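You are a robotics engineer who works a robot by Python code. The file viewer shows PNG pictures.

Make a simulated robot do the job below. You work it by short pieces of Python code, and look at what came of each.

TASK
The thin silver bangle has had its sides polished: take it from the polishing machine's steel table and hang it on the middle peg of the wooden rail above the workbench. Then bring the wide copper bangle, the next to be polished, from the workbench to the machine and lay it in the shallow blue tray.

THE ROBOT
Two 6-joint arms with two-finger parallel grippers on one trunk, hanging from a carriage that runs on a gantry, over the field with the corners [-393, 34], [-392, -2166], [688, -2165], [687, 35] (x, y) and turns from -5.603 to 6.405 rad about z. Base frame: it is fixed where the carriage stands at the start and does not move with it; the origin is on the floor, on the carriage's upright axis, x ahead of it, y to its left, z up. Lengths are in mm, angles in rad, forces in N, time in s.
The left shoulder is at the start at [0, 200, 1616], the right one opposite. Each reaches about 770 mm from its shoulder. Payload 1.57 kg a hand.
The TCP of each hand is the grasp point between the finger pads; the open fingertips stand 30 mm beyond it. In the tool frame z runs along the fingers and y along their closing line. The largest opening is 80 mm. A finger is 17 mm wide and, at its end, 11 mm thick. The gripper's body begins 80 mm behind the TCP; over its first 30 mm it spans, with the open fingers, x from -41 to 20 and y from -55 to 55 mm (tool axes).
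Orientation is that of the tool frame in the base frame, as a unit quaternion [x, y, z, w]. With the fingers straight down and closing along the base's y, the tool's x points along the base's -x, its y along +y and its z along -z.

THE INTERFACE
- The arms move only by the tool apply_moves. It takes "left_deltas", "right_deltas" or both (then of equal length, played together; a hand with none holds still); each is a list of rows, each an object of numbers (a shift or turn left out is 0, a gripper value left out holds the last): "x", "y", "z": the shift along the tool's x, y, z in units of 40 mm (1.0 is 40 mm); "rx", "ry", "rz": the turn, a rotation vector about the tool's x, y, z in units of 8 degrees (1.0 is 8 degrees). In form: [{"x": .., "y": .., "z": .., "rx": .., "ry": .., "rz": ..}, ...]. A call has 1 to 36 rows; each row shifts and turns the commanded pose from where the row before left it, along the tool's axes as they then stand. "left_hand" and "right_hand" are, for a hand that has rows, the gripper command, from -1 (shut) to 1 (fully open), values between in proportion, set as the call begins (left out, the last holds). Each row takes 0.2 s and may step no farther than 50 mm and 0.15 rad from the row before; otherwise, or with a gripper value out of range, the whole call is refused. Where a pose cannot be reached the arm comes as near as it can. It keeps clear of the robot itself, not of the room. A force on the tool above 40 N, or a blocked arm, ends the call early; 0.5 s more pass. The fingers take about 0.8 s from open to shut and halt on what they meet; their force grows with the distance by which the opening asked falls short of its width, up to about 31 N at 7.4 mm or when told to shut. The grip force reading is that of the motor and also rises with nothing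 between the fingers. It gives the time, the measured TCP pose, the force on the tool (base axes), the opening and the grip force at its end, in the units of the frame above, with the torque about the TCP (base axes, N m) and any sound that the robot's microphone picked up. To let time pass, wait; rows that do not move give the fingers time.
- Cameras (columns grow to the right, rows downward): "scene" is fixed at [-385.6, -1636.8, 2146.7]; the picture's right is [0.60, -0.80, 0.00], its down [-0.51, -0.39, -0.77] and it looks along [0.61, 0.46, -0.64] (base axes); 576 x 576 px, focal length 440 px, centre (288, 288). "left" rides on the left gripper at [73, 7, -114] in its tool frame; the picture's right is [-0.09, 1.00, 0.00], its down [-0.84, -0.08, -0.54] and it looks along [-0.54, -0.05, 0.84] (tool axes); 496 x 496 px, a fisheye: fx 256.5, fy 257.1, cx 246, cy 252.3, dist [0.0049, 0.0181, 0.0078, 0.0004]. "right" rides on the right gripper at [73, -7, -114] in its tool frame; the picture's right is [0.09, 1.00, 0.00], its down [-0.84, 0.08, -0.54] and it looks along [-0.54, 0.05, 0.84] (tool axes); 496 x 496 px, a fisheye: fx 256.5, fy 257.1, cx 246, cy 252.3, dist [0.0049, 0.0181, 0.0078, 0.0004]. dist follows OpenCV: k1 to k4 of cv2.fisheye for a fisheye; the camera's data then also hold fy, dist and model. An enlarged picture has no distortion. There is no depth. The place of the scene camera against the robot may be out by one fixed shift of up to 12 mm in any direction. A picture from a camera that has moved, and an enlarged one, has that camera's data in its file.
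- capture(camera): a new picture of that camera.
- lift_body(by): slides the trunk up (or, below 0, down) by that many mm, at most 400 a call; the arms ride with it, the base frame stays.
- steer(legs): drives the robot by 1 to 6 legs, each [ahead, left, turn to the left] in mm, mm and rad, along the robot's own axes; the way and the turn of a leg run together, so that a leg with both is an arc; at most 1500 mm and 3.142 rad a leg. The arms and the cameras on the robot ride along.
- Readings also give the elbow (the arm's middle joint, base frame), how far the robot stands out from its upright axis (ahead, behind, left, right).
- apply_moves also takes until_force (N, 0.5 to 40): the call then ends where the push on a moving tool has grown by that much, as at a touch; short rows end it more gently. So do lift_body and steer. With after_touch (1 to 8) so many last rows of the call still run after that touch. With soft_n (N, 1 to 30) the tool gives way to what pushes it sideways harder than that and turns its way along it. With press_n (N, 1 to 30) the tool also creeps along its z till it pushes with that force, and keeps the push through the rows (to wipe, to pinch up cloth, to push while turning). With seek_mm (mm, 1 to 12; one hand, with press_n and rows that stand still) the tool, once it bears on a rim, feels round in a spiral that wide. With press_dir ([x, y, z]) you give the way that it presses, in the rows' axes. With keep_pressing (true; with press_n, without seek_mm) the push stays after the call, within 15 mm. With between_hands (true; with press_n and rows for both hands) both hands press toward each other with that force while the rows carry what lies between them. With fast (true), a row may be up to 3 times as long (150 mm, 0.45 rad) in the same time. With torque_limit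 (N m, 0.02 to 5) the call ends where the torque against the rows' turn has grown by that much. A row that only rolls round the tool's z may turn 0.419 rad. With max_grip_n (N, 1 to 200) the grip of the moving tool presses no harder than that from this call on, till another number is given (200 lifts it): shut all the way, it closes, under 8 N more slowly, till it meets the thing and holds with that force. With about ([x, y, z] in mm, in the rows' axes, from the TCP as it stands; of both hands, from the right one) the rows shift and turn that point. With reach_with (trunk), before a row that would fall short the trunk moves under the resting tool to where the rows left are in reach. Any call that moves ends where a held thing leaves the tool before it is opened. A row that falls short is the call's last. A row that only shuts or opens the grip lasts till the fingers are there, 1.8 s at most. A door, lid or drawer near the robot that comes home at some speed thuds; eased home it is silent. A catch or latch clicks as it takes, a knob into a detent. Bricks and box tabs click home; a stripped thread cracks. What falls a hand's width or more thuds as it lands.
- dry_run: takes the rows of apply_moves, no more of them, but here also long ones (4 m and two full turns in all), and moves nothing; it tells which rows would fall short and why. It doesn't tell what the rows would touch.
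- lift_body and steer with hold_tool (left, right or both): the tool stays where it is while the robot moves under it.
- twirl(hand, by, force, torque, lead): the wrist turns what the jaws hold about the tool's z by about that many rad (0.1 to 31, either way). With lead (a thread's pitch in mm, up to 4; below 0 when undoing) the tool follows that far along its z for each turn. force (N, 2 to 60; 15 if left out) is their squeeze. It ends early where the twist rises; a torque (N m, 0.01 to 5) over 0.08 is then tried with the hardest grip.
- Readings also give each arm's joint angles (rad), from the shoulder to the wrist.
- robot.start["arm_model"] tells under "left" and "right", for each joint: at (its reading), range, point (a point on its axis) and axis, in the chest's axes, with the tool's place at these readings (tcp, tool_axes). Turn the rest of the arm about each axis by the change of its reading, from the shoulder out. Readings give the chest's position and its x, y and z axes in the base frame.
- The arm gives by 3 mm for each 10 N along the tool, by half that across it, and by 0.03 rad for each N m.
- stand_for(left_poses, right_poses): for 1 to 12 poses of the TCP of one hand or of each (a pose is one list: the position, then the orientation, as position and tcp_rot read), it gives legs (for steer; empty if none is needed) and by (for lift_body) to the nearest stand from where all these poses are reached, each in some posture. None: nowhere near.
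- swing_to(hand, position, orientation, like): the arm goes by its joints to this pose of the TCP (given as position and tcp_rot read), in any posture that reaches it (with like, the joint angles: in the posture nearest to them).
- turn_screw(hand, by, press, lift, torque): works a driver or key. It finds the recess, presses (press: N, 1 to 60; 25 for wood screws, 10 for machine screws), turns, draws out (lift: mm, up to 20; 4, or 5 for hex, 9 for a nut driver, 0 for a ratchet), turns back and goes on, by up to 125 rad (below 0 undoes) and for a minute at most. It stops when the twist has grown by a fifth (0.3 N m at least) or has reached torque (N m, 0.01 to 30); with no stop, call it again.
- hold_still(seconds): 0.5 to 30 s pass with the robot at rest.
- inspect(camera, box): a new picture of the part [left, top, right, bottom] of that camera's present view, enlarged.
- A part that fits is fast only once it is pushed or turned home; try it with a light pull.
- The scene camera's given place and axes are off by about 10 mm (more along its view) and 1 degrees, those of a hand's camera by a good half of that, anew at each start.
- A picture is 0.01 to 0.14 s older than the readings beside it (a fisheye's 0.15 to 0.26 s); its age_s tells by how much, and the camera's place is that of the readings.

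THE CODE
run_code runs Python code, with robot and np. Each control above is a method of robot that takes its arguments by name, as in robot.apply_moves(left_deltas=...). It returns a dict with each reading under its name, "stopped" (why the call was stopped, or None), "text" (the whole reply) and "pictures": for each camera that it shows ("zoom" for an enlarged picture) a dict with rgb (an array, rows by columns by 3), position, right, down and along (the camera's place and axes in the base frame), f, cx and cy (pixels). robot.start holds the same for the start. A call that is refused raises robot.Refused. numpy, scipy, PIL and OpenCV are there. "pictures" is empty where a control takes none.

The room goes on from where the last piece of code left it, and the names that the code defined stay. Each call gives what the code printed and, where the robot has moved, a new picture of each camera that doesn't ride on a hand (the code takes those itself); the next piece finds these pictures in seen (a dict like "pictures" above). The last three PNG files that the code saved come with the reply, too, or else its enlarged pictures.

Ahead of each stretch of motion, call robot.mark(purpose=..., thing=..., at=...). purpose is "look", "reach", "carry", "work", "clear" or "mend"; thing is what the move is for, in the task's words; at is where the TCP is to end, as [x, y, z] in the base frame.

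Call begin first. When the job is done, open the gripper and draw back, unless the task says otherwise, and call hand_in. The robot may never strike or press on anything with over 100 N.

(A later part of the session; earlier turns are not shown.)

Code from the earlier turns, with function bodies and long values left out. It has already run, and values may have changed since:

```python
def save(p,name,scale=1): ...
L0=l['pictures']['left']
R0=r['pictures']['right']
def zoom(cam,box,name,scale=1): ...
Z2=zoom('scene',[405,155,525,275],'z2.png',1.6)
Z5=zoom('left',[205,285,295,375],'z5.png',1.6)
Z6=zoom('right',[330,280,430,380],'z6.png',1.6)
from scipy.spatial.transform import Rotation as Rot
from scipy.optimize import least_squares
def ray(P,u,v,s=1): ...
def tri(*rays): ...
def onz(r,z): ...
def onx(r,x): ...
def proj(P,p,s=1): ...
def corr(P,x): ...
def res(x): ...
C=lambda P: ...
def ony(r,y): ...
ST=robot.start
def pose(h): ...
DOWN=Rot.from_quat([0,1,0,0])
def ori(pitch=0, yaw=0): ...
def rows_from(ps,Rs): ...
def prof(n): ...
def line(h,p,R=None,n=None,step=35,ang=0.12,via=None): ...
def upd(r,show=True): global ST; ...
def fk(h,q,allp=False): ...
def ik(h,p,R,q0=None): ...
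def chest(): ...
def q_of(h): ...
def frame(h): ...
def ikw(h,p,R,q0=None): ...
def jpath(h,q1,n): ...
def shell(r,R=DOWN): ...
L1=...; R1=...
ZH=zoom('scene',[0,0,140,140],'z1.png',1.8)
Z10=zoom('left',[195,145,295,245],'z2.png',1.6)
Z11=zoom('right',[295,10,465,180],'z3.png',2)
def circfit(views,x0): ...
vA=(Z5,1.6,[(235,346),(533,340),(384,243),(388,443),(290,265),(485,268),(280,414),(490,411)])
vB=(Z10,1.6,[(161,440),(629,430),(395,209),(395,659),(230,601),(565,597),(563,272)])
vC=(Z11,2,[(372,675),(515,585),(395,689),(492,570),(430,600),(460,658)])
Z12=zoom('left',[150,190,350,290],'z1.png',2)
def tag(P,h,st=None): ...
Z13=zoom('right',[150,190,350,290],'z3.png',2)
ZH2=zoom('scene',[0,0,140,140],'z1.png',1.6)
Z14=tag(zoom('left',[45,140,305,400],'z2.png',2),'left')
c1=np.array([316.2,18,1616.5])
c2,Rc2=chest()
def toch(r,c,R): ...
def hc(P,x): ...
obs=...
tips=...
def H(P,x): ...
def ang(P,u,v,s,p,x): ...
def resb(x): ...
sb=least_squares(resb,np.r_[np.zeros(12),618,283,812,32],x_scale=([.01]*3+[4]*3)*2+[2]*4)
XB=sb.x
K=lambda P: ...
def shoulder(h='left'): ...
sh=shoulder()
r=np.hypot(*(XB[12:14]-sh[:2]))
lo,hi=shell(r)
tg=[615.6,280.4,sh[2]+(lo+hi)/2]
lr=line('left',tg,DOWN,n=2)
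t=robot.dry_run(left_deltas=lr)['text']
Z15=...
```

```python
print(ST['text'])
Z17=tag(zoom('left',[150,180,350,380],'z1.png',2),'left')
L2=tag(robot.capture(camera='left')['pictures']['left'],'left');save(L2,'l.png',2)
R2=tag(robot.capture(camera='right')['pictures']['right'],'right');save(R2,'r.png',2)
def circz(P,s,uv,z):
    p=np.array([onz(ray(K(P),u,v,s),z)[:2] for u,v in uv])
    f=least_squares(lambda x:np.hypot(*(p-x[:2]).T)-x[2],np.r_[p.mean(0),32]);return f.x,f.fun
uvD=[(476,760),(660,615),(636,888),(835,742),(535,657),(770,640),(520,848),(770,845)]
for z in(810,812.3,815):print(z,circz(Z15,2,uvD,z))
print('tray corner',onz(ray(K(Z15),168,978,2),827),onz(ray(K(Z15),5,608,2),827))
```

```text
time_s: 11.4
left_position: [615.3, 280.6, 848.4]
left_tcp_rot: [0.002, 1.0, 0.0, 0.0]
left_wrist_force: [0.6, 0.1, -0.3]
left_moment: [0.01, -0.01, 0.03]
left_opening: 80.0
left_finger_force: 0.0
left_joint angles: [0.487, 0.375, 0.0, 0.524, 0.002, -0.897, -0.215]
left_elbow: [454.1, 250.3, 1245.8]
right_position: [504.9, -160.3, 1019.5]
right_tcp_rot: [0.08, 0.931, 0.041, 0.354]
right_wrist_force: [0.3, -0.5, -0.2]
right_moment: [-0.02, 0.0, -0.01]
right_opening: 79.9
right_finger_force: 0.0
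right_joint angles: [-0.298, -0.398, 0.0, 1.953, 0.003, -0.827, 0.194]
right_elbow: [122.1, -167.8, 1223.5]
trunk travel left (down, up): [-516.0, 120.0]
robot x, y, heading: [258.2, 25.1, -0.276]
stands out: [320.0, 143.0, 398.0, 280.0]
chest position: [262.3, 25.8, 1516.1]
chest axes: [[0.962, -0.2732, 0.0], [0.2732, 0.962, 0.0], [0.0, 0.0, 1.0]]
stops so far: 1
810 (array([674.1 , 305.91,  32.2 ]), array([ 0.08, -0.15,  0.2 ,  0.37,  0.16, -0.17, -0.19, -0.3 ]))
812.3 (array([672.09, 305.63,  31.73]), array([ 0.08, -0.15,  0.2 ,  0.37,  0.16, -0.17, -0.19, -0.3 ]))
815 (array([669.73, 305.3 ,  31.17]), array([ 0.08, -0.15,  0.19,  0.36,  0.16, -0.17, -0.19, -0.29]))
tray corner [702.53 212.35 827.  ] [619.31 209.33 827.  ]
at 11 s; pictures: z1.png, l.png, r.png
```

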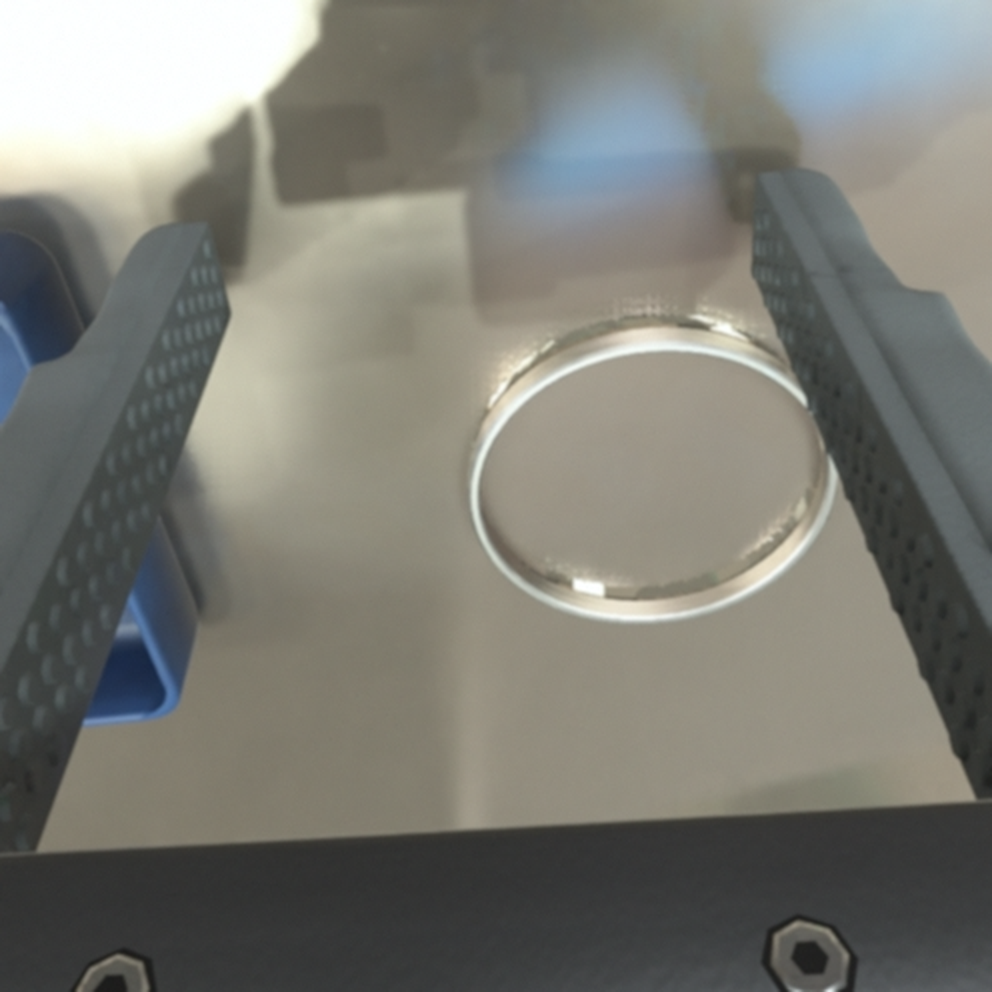

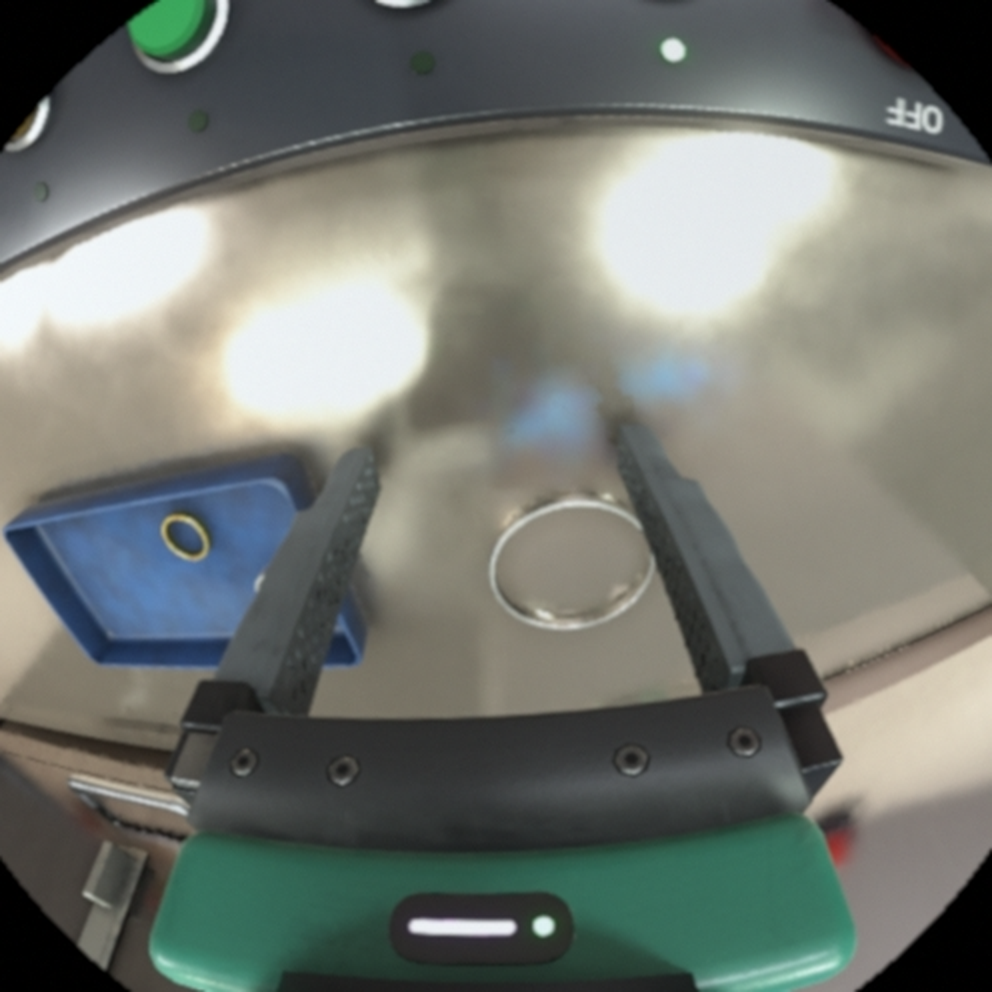

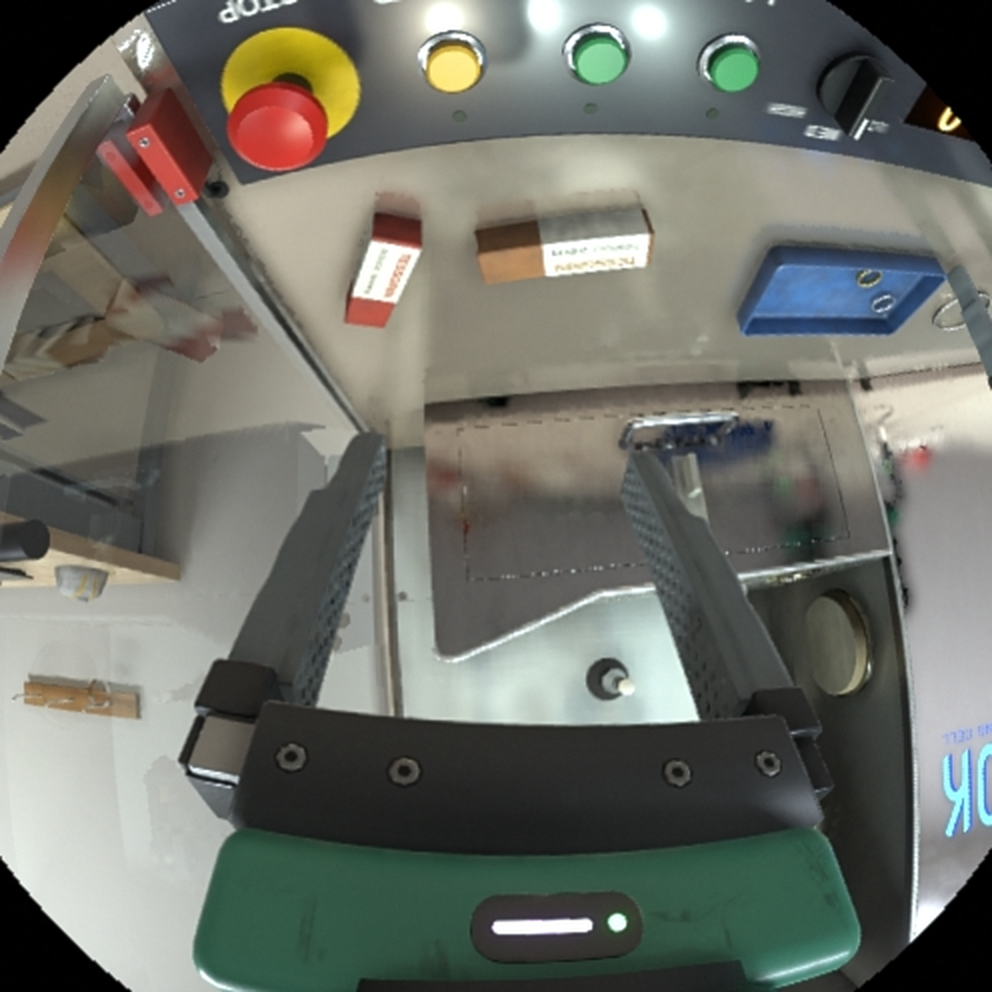

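```python
obs['gold'].append((L2,185,537,2));obs['ledg'].append((L2,199,121,2));obs['ledb'].append((L2,422,63,2));obs['ledw'].append((L2,673,49,2));obs['ledy'].append((L2,40,192,2))
def resb2(x):
    r=list(resb(x))
    for u,v in uvD:
        p=onz(ray(H(Z15,x),u,v,2),x[14]);r.append((np.hypot(*(p[:2]-x[16:18]))-x[15])/0.7)
    return np.array(r)
sb=least_squares(resb2,np.r_[XB,673,306],x_scale=([.01]*3+[4]*3)*2+[2]*6);XB=sb.x
print(np.degrees(XB[:3]),XB[3:6],np.degrees(XB[6:9]),XB[9:12],'bangle',XB[12:],'rms',np.sqrt(np.mean(sb.fun**2)))
print(np.sqrt(np.diag(np.linalg.inv(sb.jac.T@sb.jac)))[12:])
sh=shoulder();r=np.hypot(*(XB[16:18]-sh[:2]));lo,hi=shell(r);print(sh,r,lo,hi)
tg=np.r_[XB[16:18],sh[2]+(lo+hi)/2+0.5];q,e=ikw('left',tg,DOWN);print(q,e)
lr=rows_from(*jpath('left',q,4));print(robot.dry_run(left_deltas=lr)['text'])
Z18=tag(zoom('right',[0,310,80,390],'z1.png',2),'right')
Z19=tag(zoom('right',[446,125,496,175],'z2.png',2),'right')
```

```text
[-0.03 -0.07  0.46] [ 3.01 -0.95 -2.73] [-0.04  0.04  0.31] [ 6.03 -5.98 -4.3 ] bangle [615.78 279.94 812.47  32.03 672.16 305.67] rms 0.45092528201748167
[0.96 0.73 1.32 0.25 1.04 0.57]
[ 317.7   216.54 1516.08] 365.5009961603989 -624 -624
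[ 0.52  0.57  0.    0.39  0.   -0.96 -0.25] 0.22321220623632415
every row is in reach
at 11 s; pictures: scene, z1.png, z2.png
```

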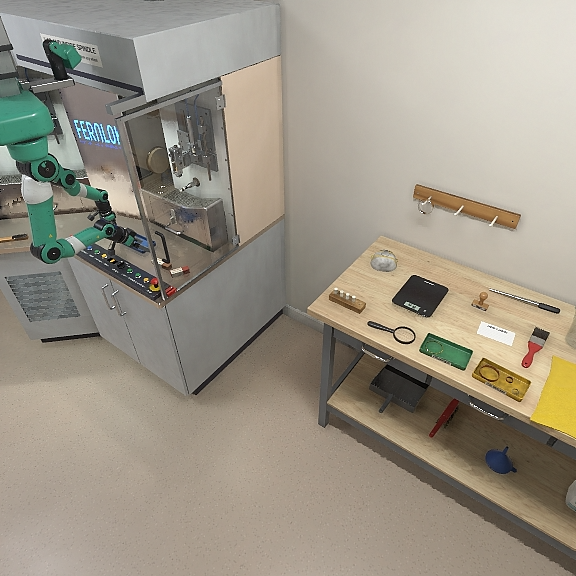

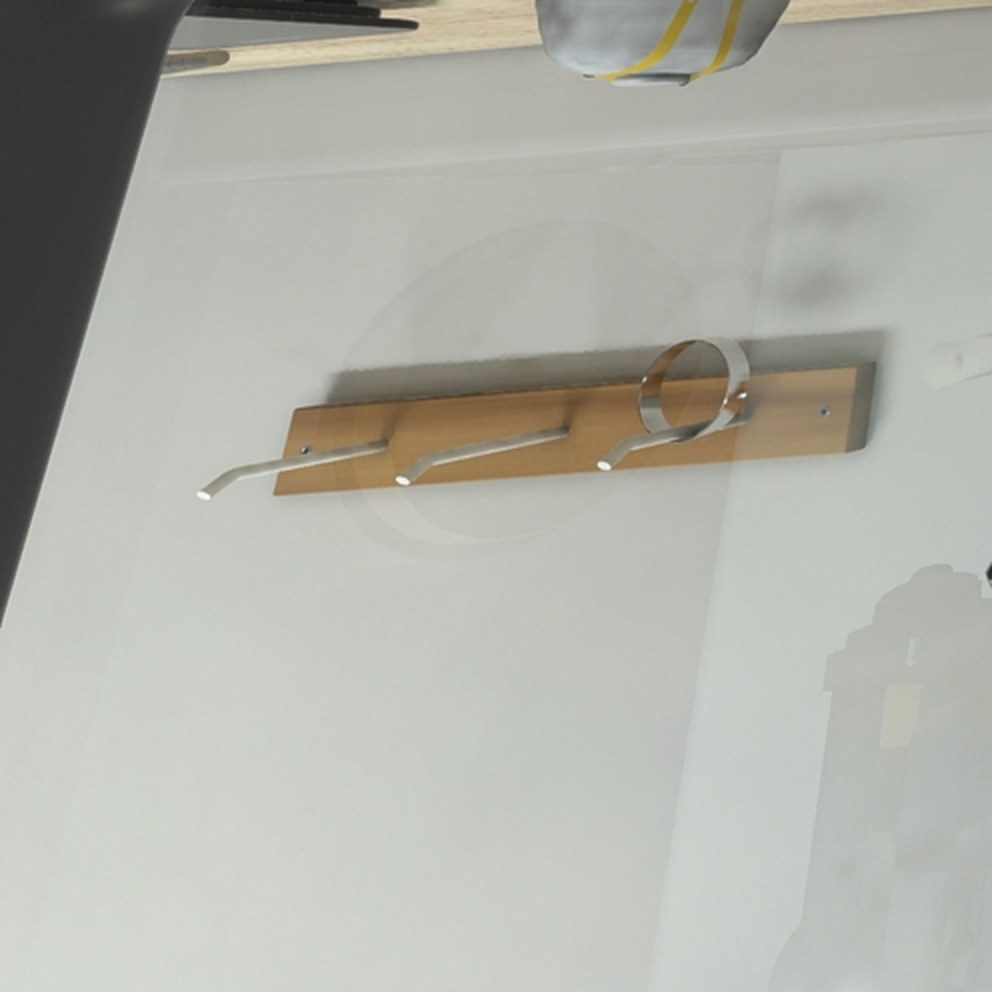

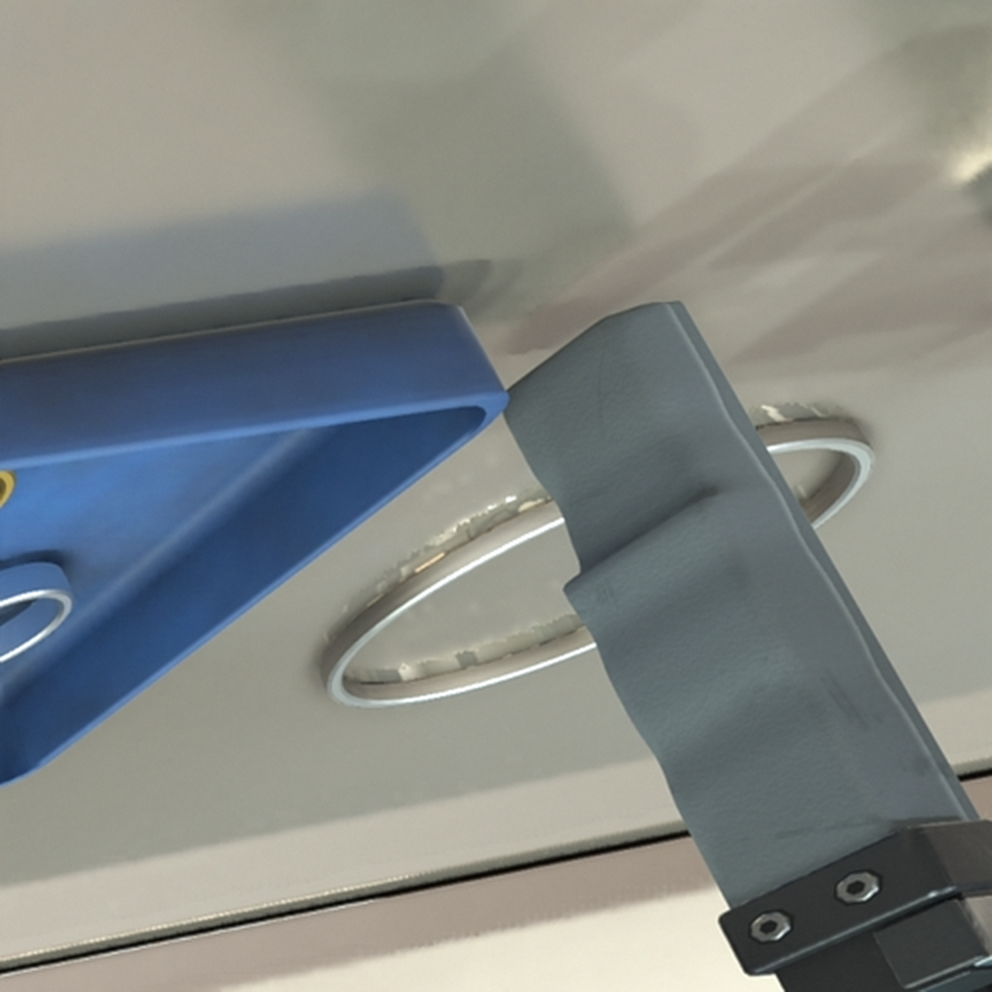

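```python
for n,a,b in (('base',(445,395),(568,431)),('tip',(386,455),(402,480)),('knee',(396,452),(428,461)),('screwL',(100,290),(825,411)),('screwR',(825,509),(306,450))):
    print(n,tri(ray(C(Z2),*a,1.6),ray(K(Z18),*b,2)))
tg=np.r_[672.3,305.7,sh[2]-624.5];q,e=ikw('left',tg,DOWN);print(q,e)
lr=rows_from(*jpath('left',q,4))
robot.mark(purpose='reach',thing='thin silver bangle',at=[672.3,305.7,839])
upd(robot.apply_moves(left_deltas=lr),False);print(ST['left_position'],ST['stopped'])
upd(robot.lift_body(by=float(846-pose('left')[0][2])))
Z20=tag(zoom('left',[150,130,350,330],'z1.png',2),'left')
R3=tag(robot.capture(camera='right')['pictures']['right'],'right');save(R3,'r.png',2)
```

```text
base (array([ 1334.2 , -1256.99,  1186.18]), [0.8, 0.8])
tip (array([ 1238.45, -1257.68,  1196.01]), [1.2, 1.2])
knee (array([ 1253.28, -1259.31,  1189.09]), [2.9, 2.9])
screwL (array([ 1332.24, -1058.02,  1186.34]), [2.1, 2.1])
screwR (array([ 1332.5 , -1456.89,  1186.48]), [1.9, 1.9])
[ 0.52  0.59  0.    0.35  0.   -0.94 -0.25] 2.972687190845866e-13
[670.6, 304.7, 890.9] None
stopped None
time_s 13.9
left_position [670.7, 306.3, 846.3]
left_tcp_rot [-0.001, 1.0, 0.0, 0.001]
left_wrist_force [-0.2, 0.0, 0.3]
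left_opening 80.0
left_finger_force 0.1
left_joint angles [0.524, 0.583, 0.0, 0.361, 0.002, -0.944, -0.243]
right_position [503.9, -160.0, 975.6]
robot x, y, heading [258.2, 25.1, -0.276]
chest position [261.8, 24.7, 1471.7]
stands out [367.0, 143.0, 438.0, 280.0]
{'stops so far': 1}
at 14 s; pictures: scene, z1.png, r.png
```

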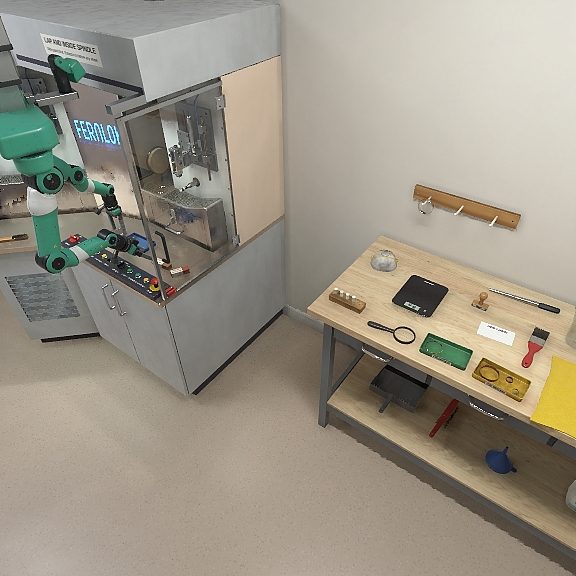

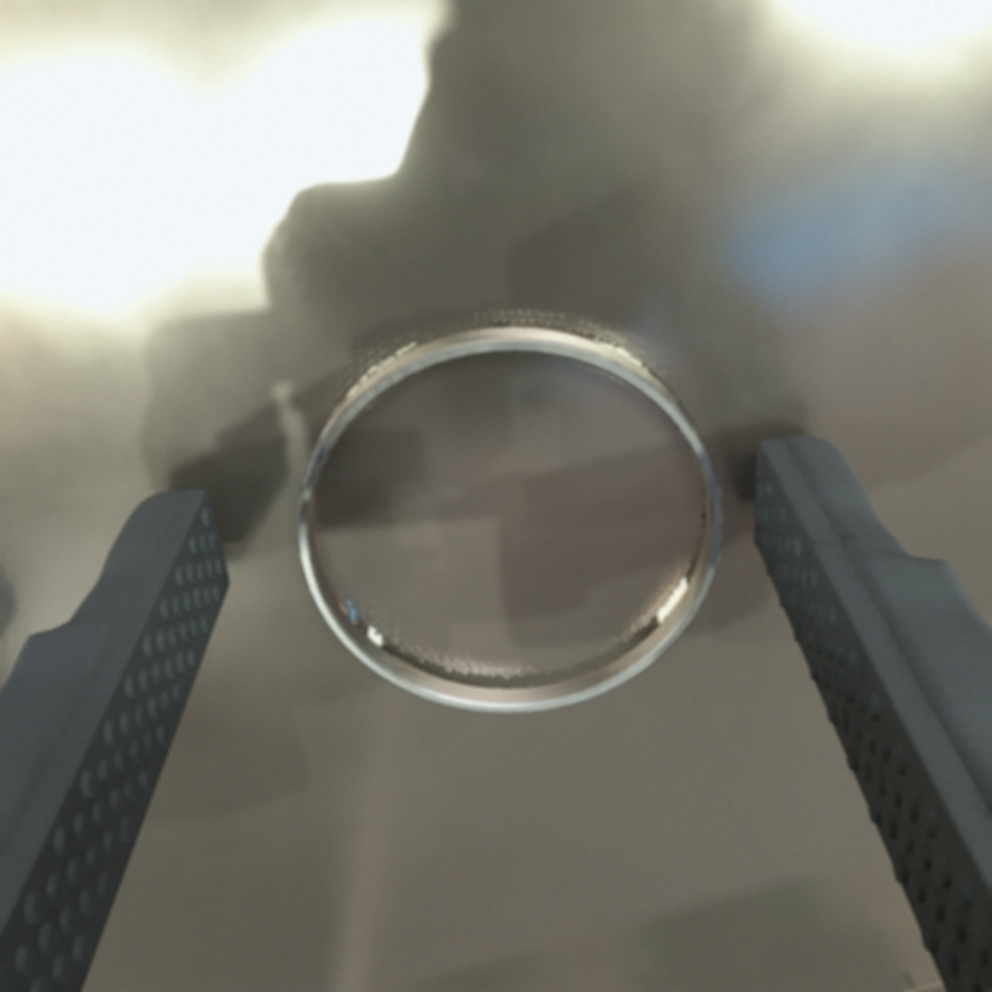

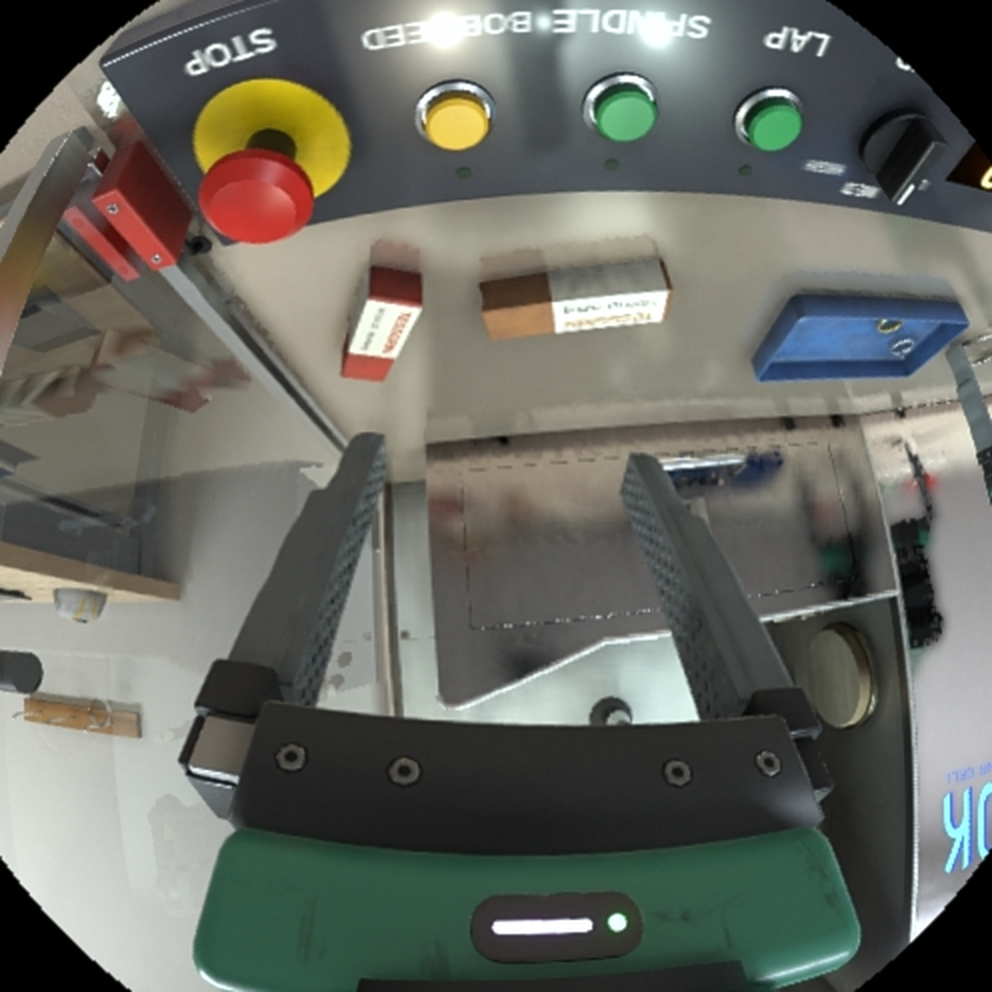

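```python
uvE=[(305,525),(519,345),(716,515),(510,707),(372,393),(660,392),(365,652),(655,647)]
for z in(810,812.5,815):print(z,circz(Z20,2,uvE,z))
upd(robot.lift_body(by=-10,until_force=2.5))
print(ST['text'])
Z21=tag(zoom('left',[150,130,350,330],'z1.png',2),'left')
```

```text
810 (array([680.02, 309.76,  32.46]), array([ 0.05, -0.29, -0.07,  0.53, -0.04,  0.53, -0.2 , -0.51]))
812.5 (array([678.62, 309.81,  31.94]), array([ 0.05, -0.29, -0.07,  0.52, -0.04,  0.52, -0.2 , -0.51]))
815 (array([677.23, 309.85,  31.41]), array([ 0.05, -0.28, -0.07,  0.52, -0.04,  0.51, -0.19, -0.5 ]))
stopped the force on the tool changed by as much as was asked; the commanded pose is now the measured one
time_s 15.2
left_position [671.1, 306.6, 841.7]
left_tcp_rot [-0.001, 1.0, 0.0, 0.001]
left_wrist_force [0.0, 0.2, 0.9]
left_opening 80.0
left_finger_force 0.1
left_joint angles [0.524, 0.583, 0.0, 0.365, 0.0, -0.946, -0.243]
right_position [506.6, -159.0, 967.8]
robot x, y, heading [258.3, 25.1, -0.276]
chest position [261.8, 24.8, 1466.8]
stands out [367.0, 143.0, 438.0, 280.0]
{'stops so far': 1}
time_s: 15.2
left_position: [671.1, 306.6, 841.7]
left_tcp_rot: [-0.001, 1.0, 0.0, 0.001]
left_wrist_force: [0.0, 0.2, 0.9]
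left_moment: [0.05, -0.01, -0.05]
left_opening: 80.0
left_finger_force: 0.1
left_joint angles: [0.524, 0.583, 0.0, 0.365, 0.0, -0.946, -0.243]
left_elbow: [505.2, 263.1, 1228.6]
right_position: [506.6, -159.0, 967.8]
right_tcp_rot: [0.08, 0.931, 0.041, 0.354]
right_wrist_force: [-1.0, 0.4, 0.8]
right_moment: [0.03, 0.0, 0.02]
right_opening: 79.9
right_finger_force: 0.1
right_joint angles: [-0.3, -0.396, 0.0, 1.95, 0.002, -0.826, 0.195]
right_elbow: [119.9, -169.3, 1174.9]
trunk travel left (down, up): [-466.0, 170.0]
robot x, y, heading: [258.3, 25.1, -0.276]
stands out: [367.0, 143.0, 438.0, 280.0]
chest position: [261.8, 24.8, 1466.8]
chest axes: [[0.9619, -0.2733, 0.0002], [0.2733, 0.9619, 0.0001], [-0.0002, -0.0001, 1.0]]
stops so far: 1
stopped: the force on the tool changed by as much as was asked; the commanded pose is now the measured one
at 15 s; pictures: scene, z1.png
```

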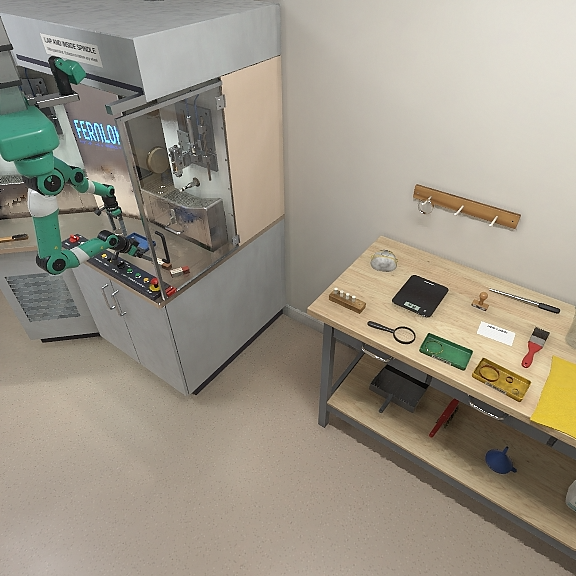

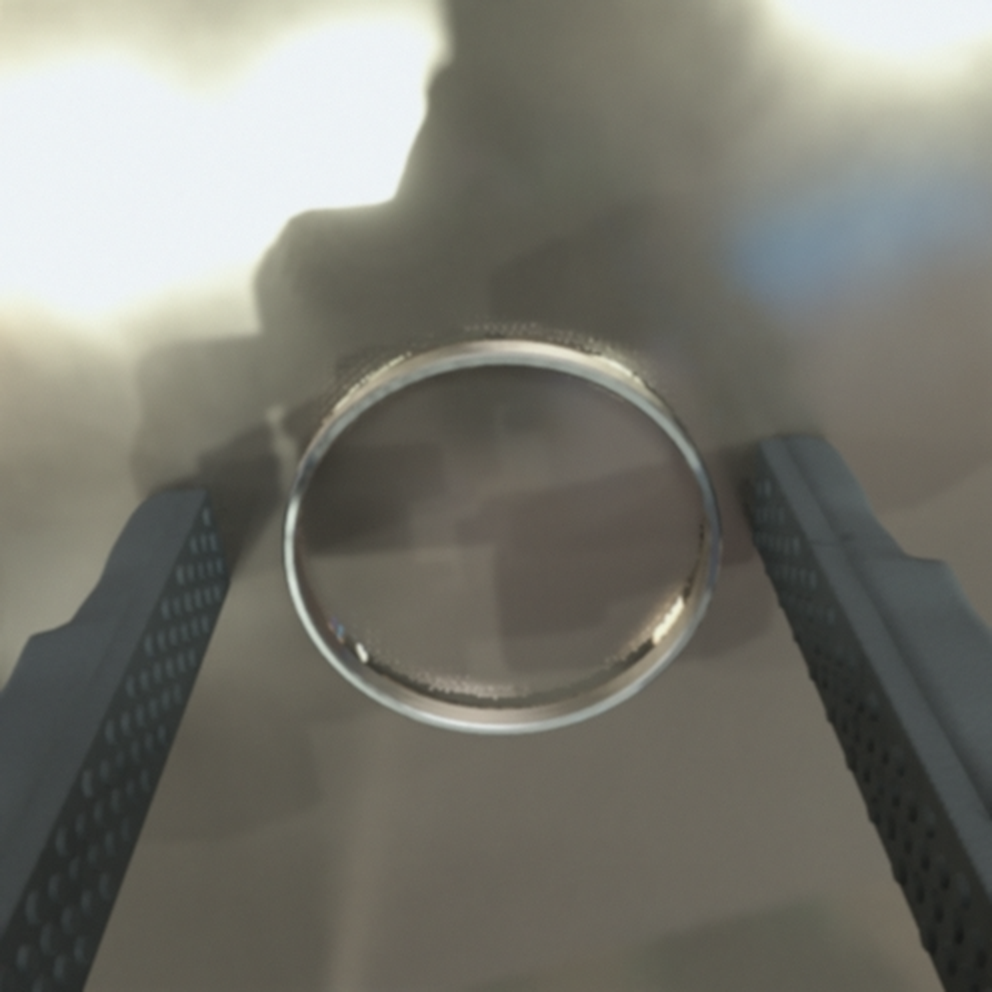

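```python
uvF=[(289,545),(505,358),(715,535),(500,730),(360,405),(655,407),(350,670),(655,665)]
for z in(812.5,815,817):print(z,circz(Z21,2,uvF,z))
print('outer',[onz(ray(K(Z21),u,v,2),815) for u,v in((282,548),(723,533))])
p,R=pose('left');print([proj(K(Z21),p+R.apply([x,y,30]),2) for x in (8.5,-8.5) for y in (-40,40)])
Z22=tag(zoom('right',[456,152,496,192],'z2.png',2),'right')
```

```text
812.5 (array([678.68, 308.58,  31.84]), array([ 0.07, -0.24, -0.03,  0.67,  0.07,  0.37, -0.4 , -0.51]))
815 (array([677.22, 308.64,  31.29]), array([ 0.07, -0.23, -0.02,  0.65,  0.07,  0.36, -0.39, -0.5 ]))
817 (array([676.06, 308.69,  30.85]), array([ 0.07, -0.23, -0.02,  0.65,  0.07,  0.35, -0.38, -0.5 ]))
outer [array([671.96, 276.68, 815.  ]), array([675.68, 341.03, 815.  ])]
[array([204.63, 487.47]), array([760.48, 437.33]), array([229.9 , 587.02]), array([755.8 , 542.13])]
at 15 s; pictures: z2.png
```

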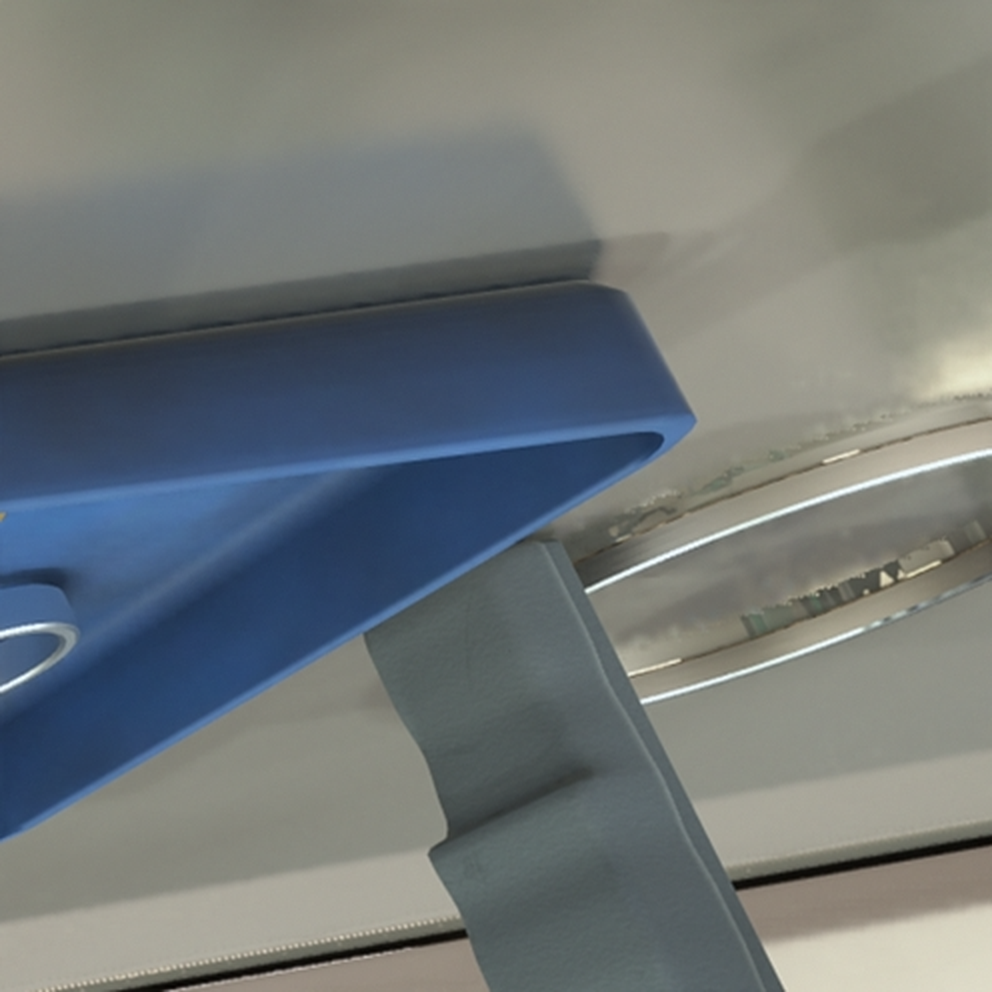

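```python
lr=line('left',[676.3,308.6,842.4],ori(1.3),n=1);t=robot.dry_run(left_deltas=lr)['text'];print(t)
upd(robot.apply_moves(left_deltas=lr),False);print(ST['left_position'],ST['left_tcp_rot'],ST['left_wrist_force'],ST['stopped'])
p,R=pose('left');tip=p+R.apply([0,0,30]);print(tip)
if abs(tip[0]-677)<2.5 and tip[2]<813.2:
    upd(robot.apply_moves(left_deltas=[{}],left_hand=-1,max_grip_n=12))
Z23=tag(zoom('left',[150,130,350,330],'z1.png',2),'left')
Z24=tag(zoom('right',[456,152,496,192],'z2.png',2),'right')
```

```text
every row is in reach
[675.9, 308.0, 842.5] [-0.001, 1.0, 0.001, 0.01] [-0.6, -0.3, 0.2] None
[676.5  308.06 812.51]
stopped None
time_s 17.4
left_position [676.0, 308.0, 842.5]
left_tcp_rot [-0.001, 1.0, 0.001, 0.01]
left_wrist_force [-0.2, 0.0, 1.3]
left_opening 65.6
left_finger_force 11.6
left_joint angles [0.525, 0.586, 0.0, 0.361, 0.002, -0.925, -0.246]
right_position [506.2, -159.1, 968.0]
robot x, y, heading [258.2, 25.1, -0.276]
chest position [261.6, 24.8, 1467.1]
stands out [367.0, 143.0, 434.0, 280.0]
{'left_mean force': [0.04, 0.03, -0.11], 'right_mean force': [-0.04, -0.11, -0.04], "left joints allow a turn about the tool's z of": [2.618, -3.142], 'stops so far': 1}
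at 17 s; pictures: scene, z1.png, z2.png
```

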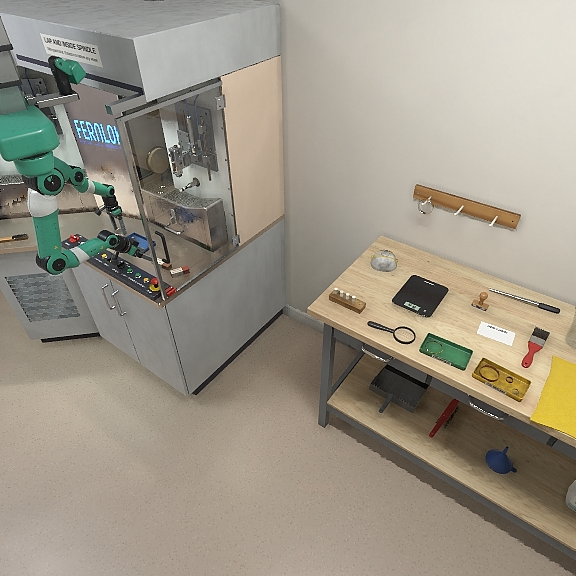

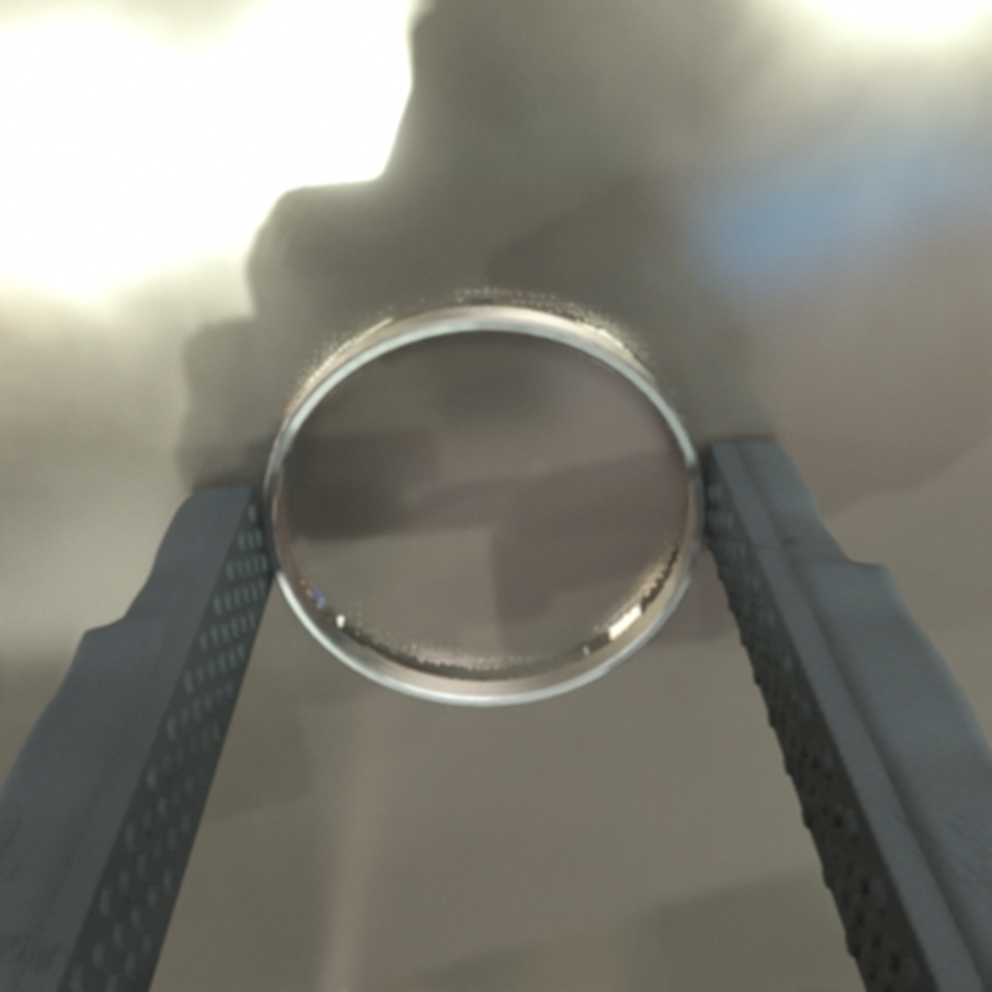

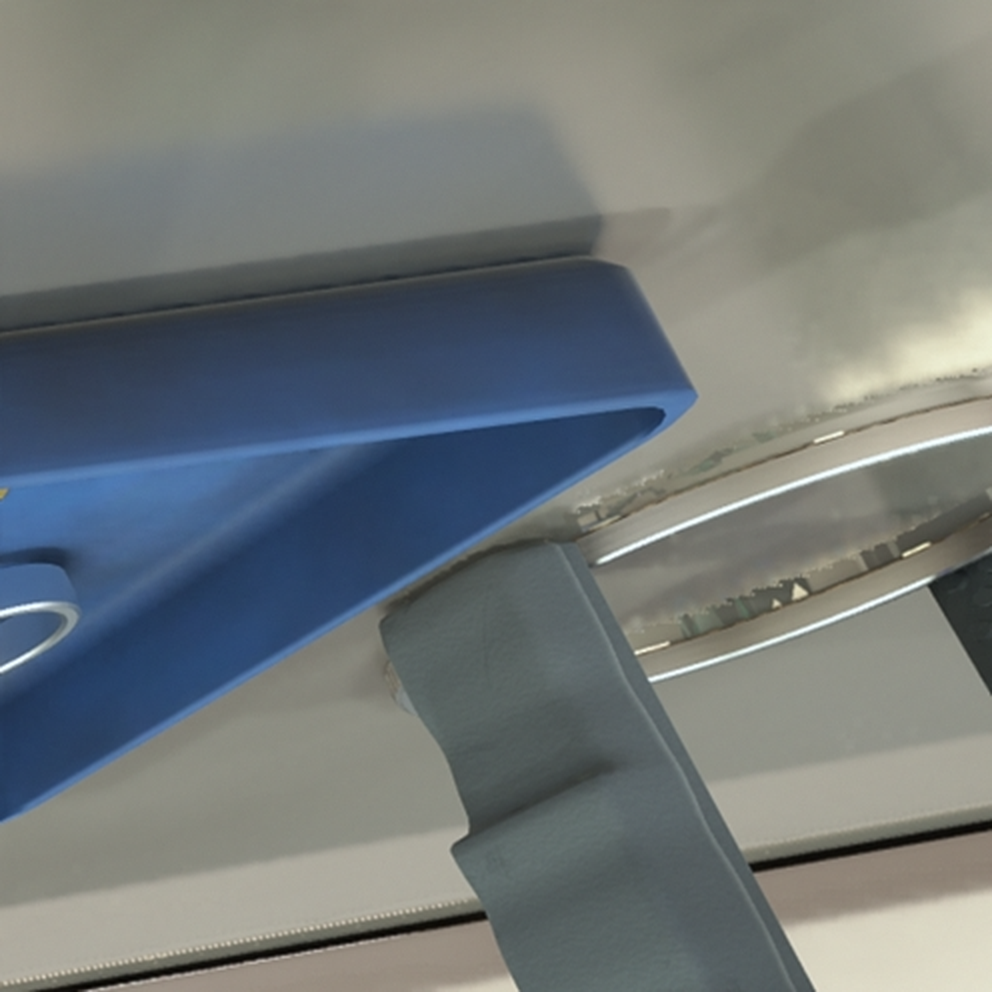

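```python
robot.mark(purpose='carry',thing='thin silver bangle',at=[1262,-1257,1167])
upd(robot.lift_body(by=138))
Z25=tag(zoom('left',[150,130,350,330],'z1.png',2),'left')
def cpath(h,p,R,n,via=None,rp=1.0):
    p0,R0=pose(h);p=np.array(p,float);w=(R0.inv()*R).as_rotvec();ts=prof(n)
    return [p0+(p-p0)*t if via is None else (1-t)**2*p0+2*t*(1-t)*np.array(via)+t*t*p for t in ts],[R0*Rot.from_rotvec(w*t**rp) for t in ts]
def wpath(h,p,R,n,rp=1.0): # wrist centre on a straight line
    p0,R0=pose(h);w0=p0-R0.apply([0,0,225]);w1=np.array(p,float)-R.apply([0,0,225]);w=(R0.inv()*R).as_rotvec();ts=prof(n)
    Rs=[R0*Rot.from_rotvec(w*t**rp) for t in ts]
    return [w0+(w1-w0)*t+Ri.apply([0,0,225]) for t,Ri in zip(ts,Rs)],Rs
def chk(h,ps,Rs):
    q=q_of(h)
    for p,R in zip(ps,Rs):
        q,e=ikw(h,p,R,q);print(p,q,round(e,1))
    t=robot.dry_run(**{h+'_deltas':rows_from(ps,Rs)})['text'];print(t);return 'every row' in t
ps,Rs=cpath('left',[680,327,1190],ori(70),16,via=[720,315,980]);chk('left',ps,Rs)
```

```text
stopped None
time_s 19.7
left_position [676.7, 306.8, 980.0]
left_tcp_rot [-0.001, 1.0, 0.001, 0.01]
left_wrist_force [-0.3, 0.1, 0.2]
left_opening 65.6
left_finger_force 12.0
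left_joint angles [0.525, 0.581, 0.0, 0.372, 0.002, -0.932, -0.246]
right_position [504.6, -158.9, 1105.2]
robot x, y, heading [258.2, 25.1, -0.276]
chest position [260.7, 24.7, 1603.5]
stands out [367.0, 143.0, 434.0, 280.0]
{'stops so far': 1}
[676.7 306.8 980. ] [ 0.53  0.58  0.    0.37  0.   -0.93 -0.25] 0.0
[679.29 307.31 980.2 ] [ 0.53  0.52  0.    0.5   0.01 -0.96 -0.26] 0.4
[684.   308.35 981.8 ] [ 0.54  0.43  0.    0.65  0.04 -0.96 -0.28] 1.3
[688.45 309.53 985.41] [ 0.56  0.35  0.    0.81  0.07 -0.95 -0.31] 0.0
[692.13 310.74 990.95] [ 0.57  0.28  0.    0.92  0.1  -0.92 -0.34] 0.0
[695.05 311.99 998.44] [ 0.59  0.22  0.    1.02  0.14 -0.89 -0.38] 0.0
[ 697.19  313.28 1007.85] [ 0.61  0.16  0.    1.12  0.19 -0.85 -0.42] 0.0
[ 698.57  314.6  1019.21] [ 0.63  0.11  0.    1.2   0.24 -0.81 -0.47] 0.0
[ 699.17  315.95 1032.5 ] [ 0.65  0.05  0.    1.28  0.31 -0.77 -0.53] 0.0
[ 699.02  317.34 1047.73] [ 0.68  0.    0.    1.36  0.38 -0.74 -0.6 ] 0.0
[ 698.09  318.76 1064.89] [ 0.71 -0.05  0.    1.44  0.47 -0.71 -0.68] 0.0
[ 696.39  320.22 1083.99] [ 0.74 -0.09  0.    1.51  0.56 -0.69 -0.76] 0.0
[ 693.93  321.72 1105.03] [ 0.77 -0.14  0.    1.58  0.66 -0.67 -0.86] 0.0
[ 690.69  323.25 1128.  ] [ 0.81 -0.18  0.    1.66  0.77 -0.67 -0.95] 0.0
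[ 686.69  324.81 1152.91] [ 0.85 -0.22  0.    1.73  0.88 -0.68 -1.04] 0.0
[ 682.39  326.26 1177.24] [ 0.89 -0.25  0.    1.79  0.98 -0.69 -1.11] 0.0
[ 680.  327. 1190.] [ 0.91 -0.27  0.    1.83  1.03 -0.7  -1.14] 0.0
every row is in reach
at 20 s; pictures: scene, z1.png
```

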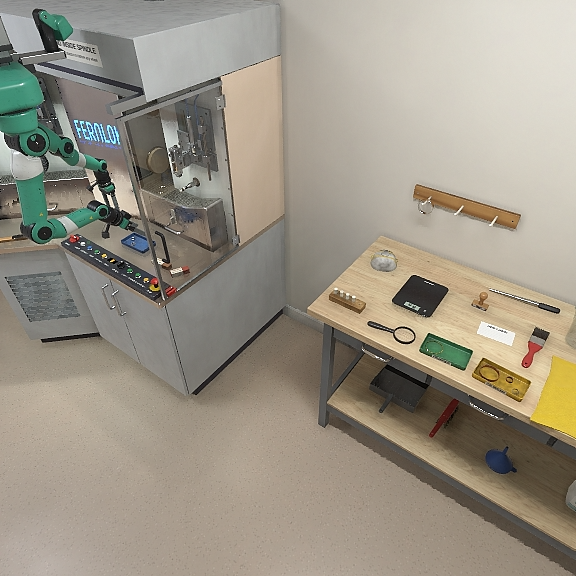

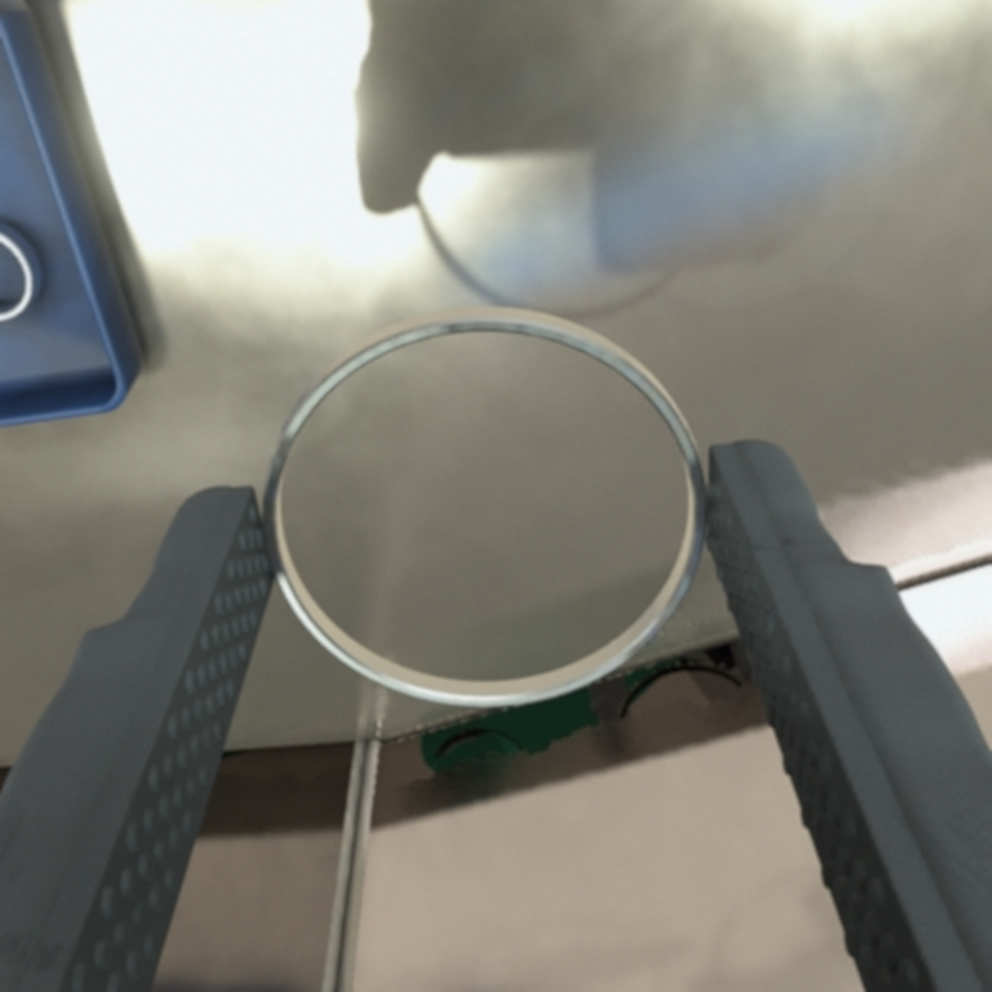

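```python
def legs_to(pts):
    x,y,h=ST['robot x, y, heading'];out=[]
    for X,Y,*Hh in pts:
        dh=(Hh[0]-h) if Hh else 0.0
        d=np.array([X-x,Y-y]);a=h+dh/2;k=1 if abs(dh)<1e-6 else (dh/2)/np.sin(dh/2)
        out.append([float(k*(d[0]*np.cos(a)+d[1]*np.sin(a))),float(k*(-d[0]*np.sin(a)+d[1]*np.cos(a))),float(dh)]);x,y,h=X,Y,h+dh
    return out
ps,Rs=cpath('left',[680,327,1190],ori(70),14,via=[725,315,976])
upd(robot.apply_moves(left_deltas=rows_from(ps,Rs)))
if ST['stopped'] is None and ST['left_opening']>60:
    upd(robot.steer(legs=legs_to([(-90,-80),(-90,-730),(675,-1559)])))
L3=tag(robot.capture(camera='left')['pictures']['left'],'left');save(L3,'l.png',2)
R4=tag(robot.capture(camera='right')['pictures']['right'],'right');save(R4,'r.png',2)
```

```text
stopped None
time_s 23.0
left_position [678.3, 330.1, 1190.4]
left_tcp_rot [-0.002, 0.818, 0.001, 0.576]
left_wrist_force [0.2, -0.1, 0.1]
left_opening 65.8
left_finger_force 11.4
left_joint angles [0.915, -0.267, 0.0, 1.826, 1.038, -0.703, -1.157]
right_position [505.1, -159.2, 1107.6]
robot x, y, heading [258.2, 25.1, -0.276]
chest position [260.7, 24.7, 1603.6]
stands out [360.0, 143.0, 457.0, 280.0]
{"left joints allow a turn about the tool's z of": [1.745, -4.189], 'stops so far': 1}
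stopped None
time_s 34.0
left_position [1090.2, -1272.4, 1190.4]
left_tcp_rot [0.003, 0.818, -0.003, 0.575]
left_wrist_force [-0.1, 0.1, -0.1]
left_opening 65.8
left_finger_force 11.9
left_joint angles [0.915, -0.265, 0.0, 1.824, 1.04, -0.705, -1.157]
right_position [911.5, -1758.7, 1107.4]
robot x, y, heading [669.2, -1571.6, -0.292]
chest position [670.0, -1571.3, 1603.0]
stands out [360.0, 143.0, 458.0, 280.0]
{'stops so far': 1}
at 34 s; pictures: scene, l.png, r.png
```

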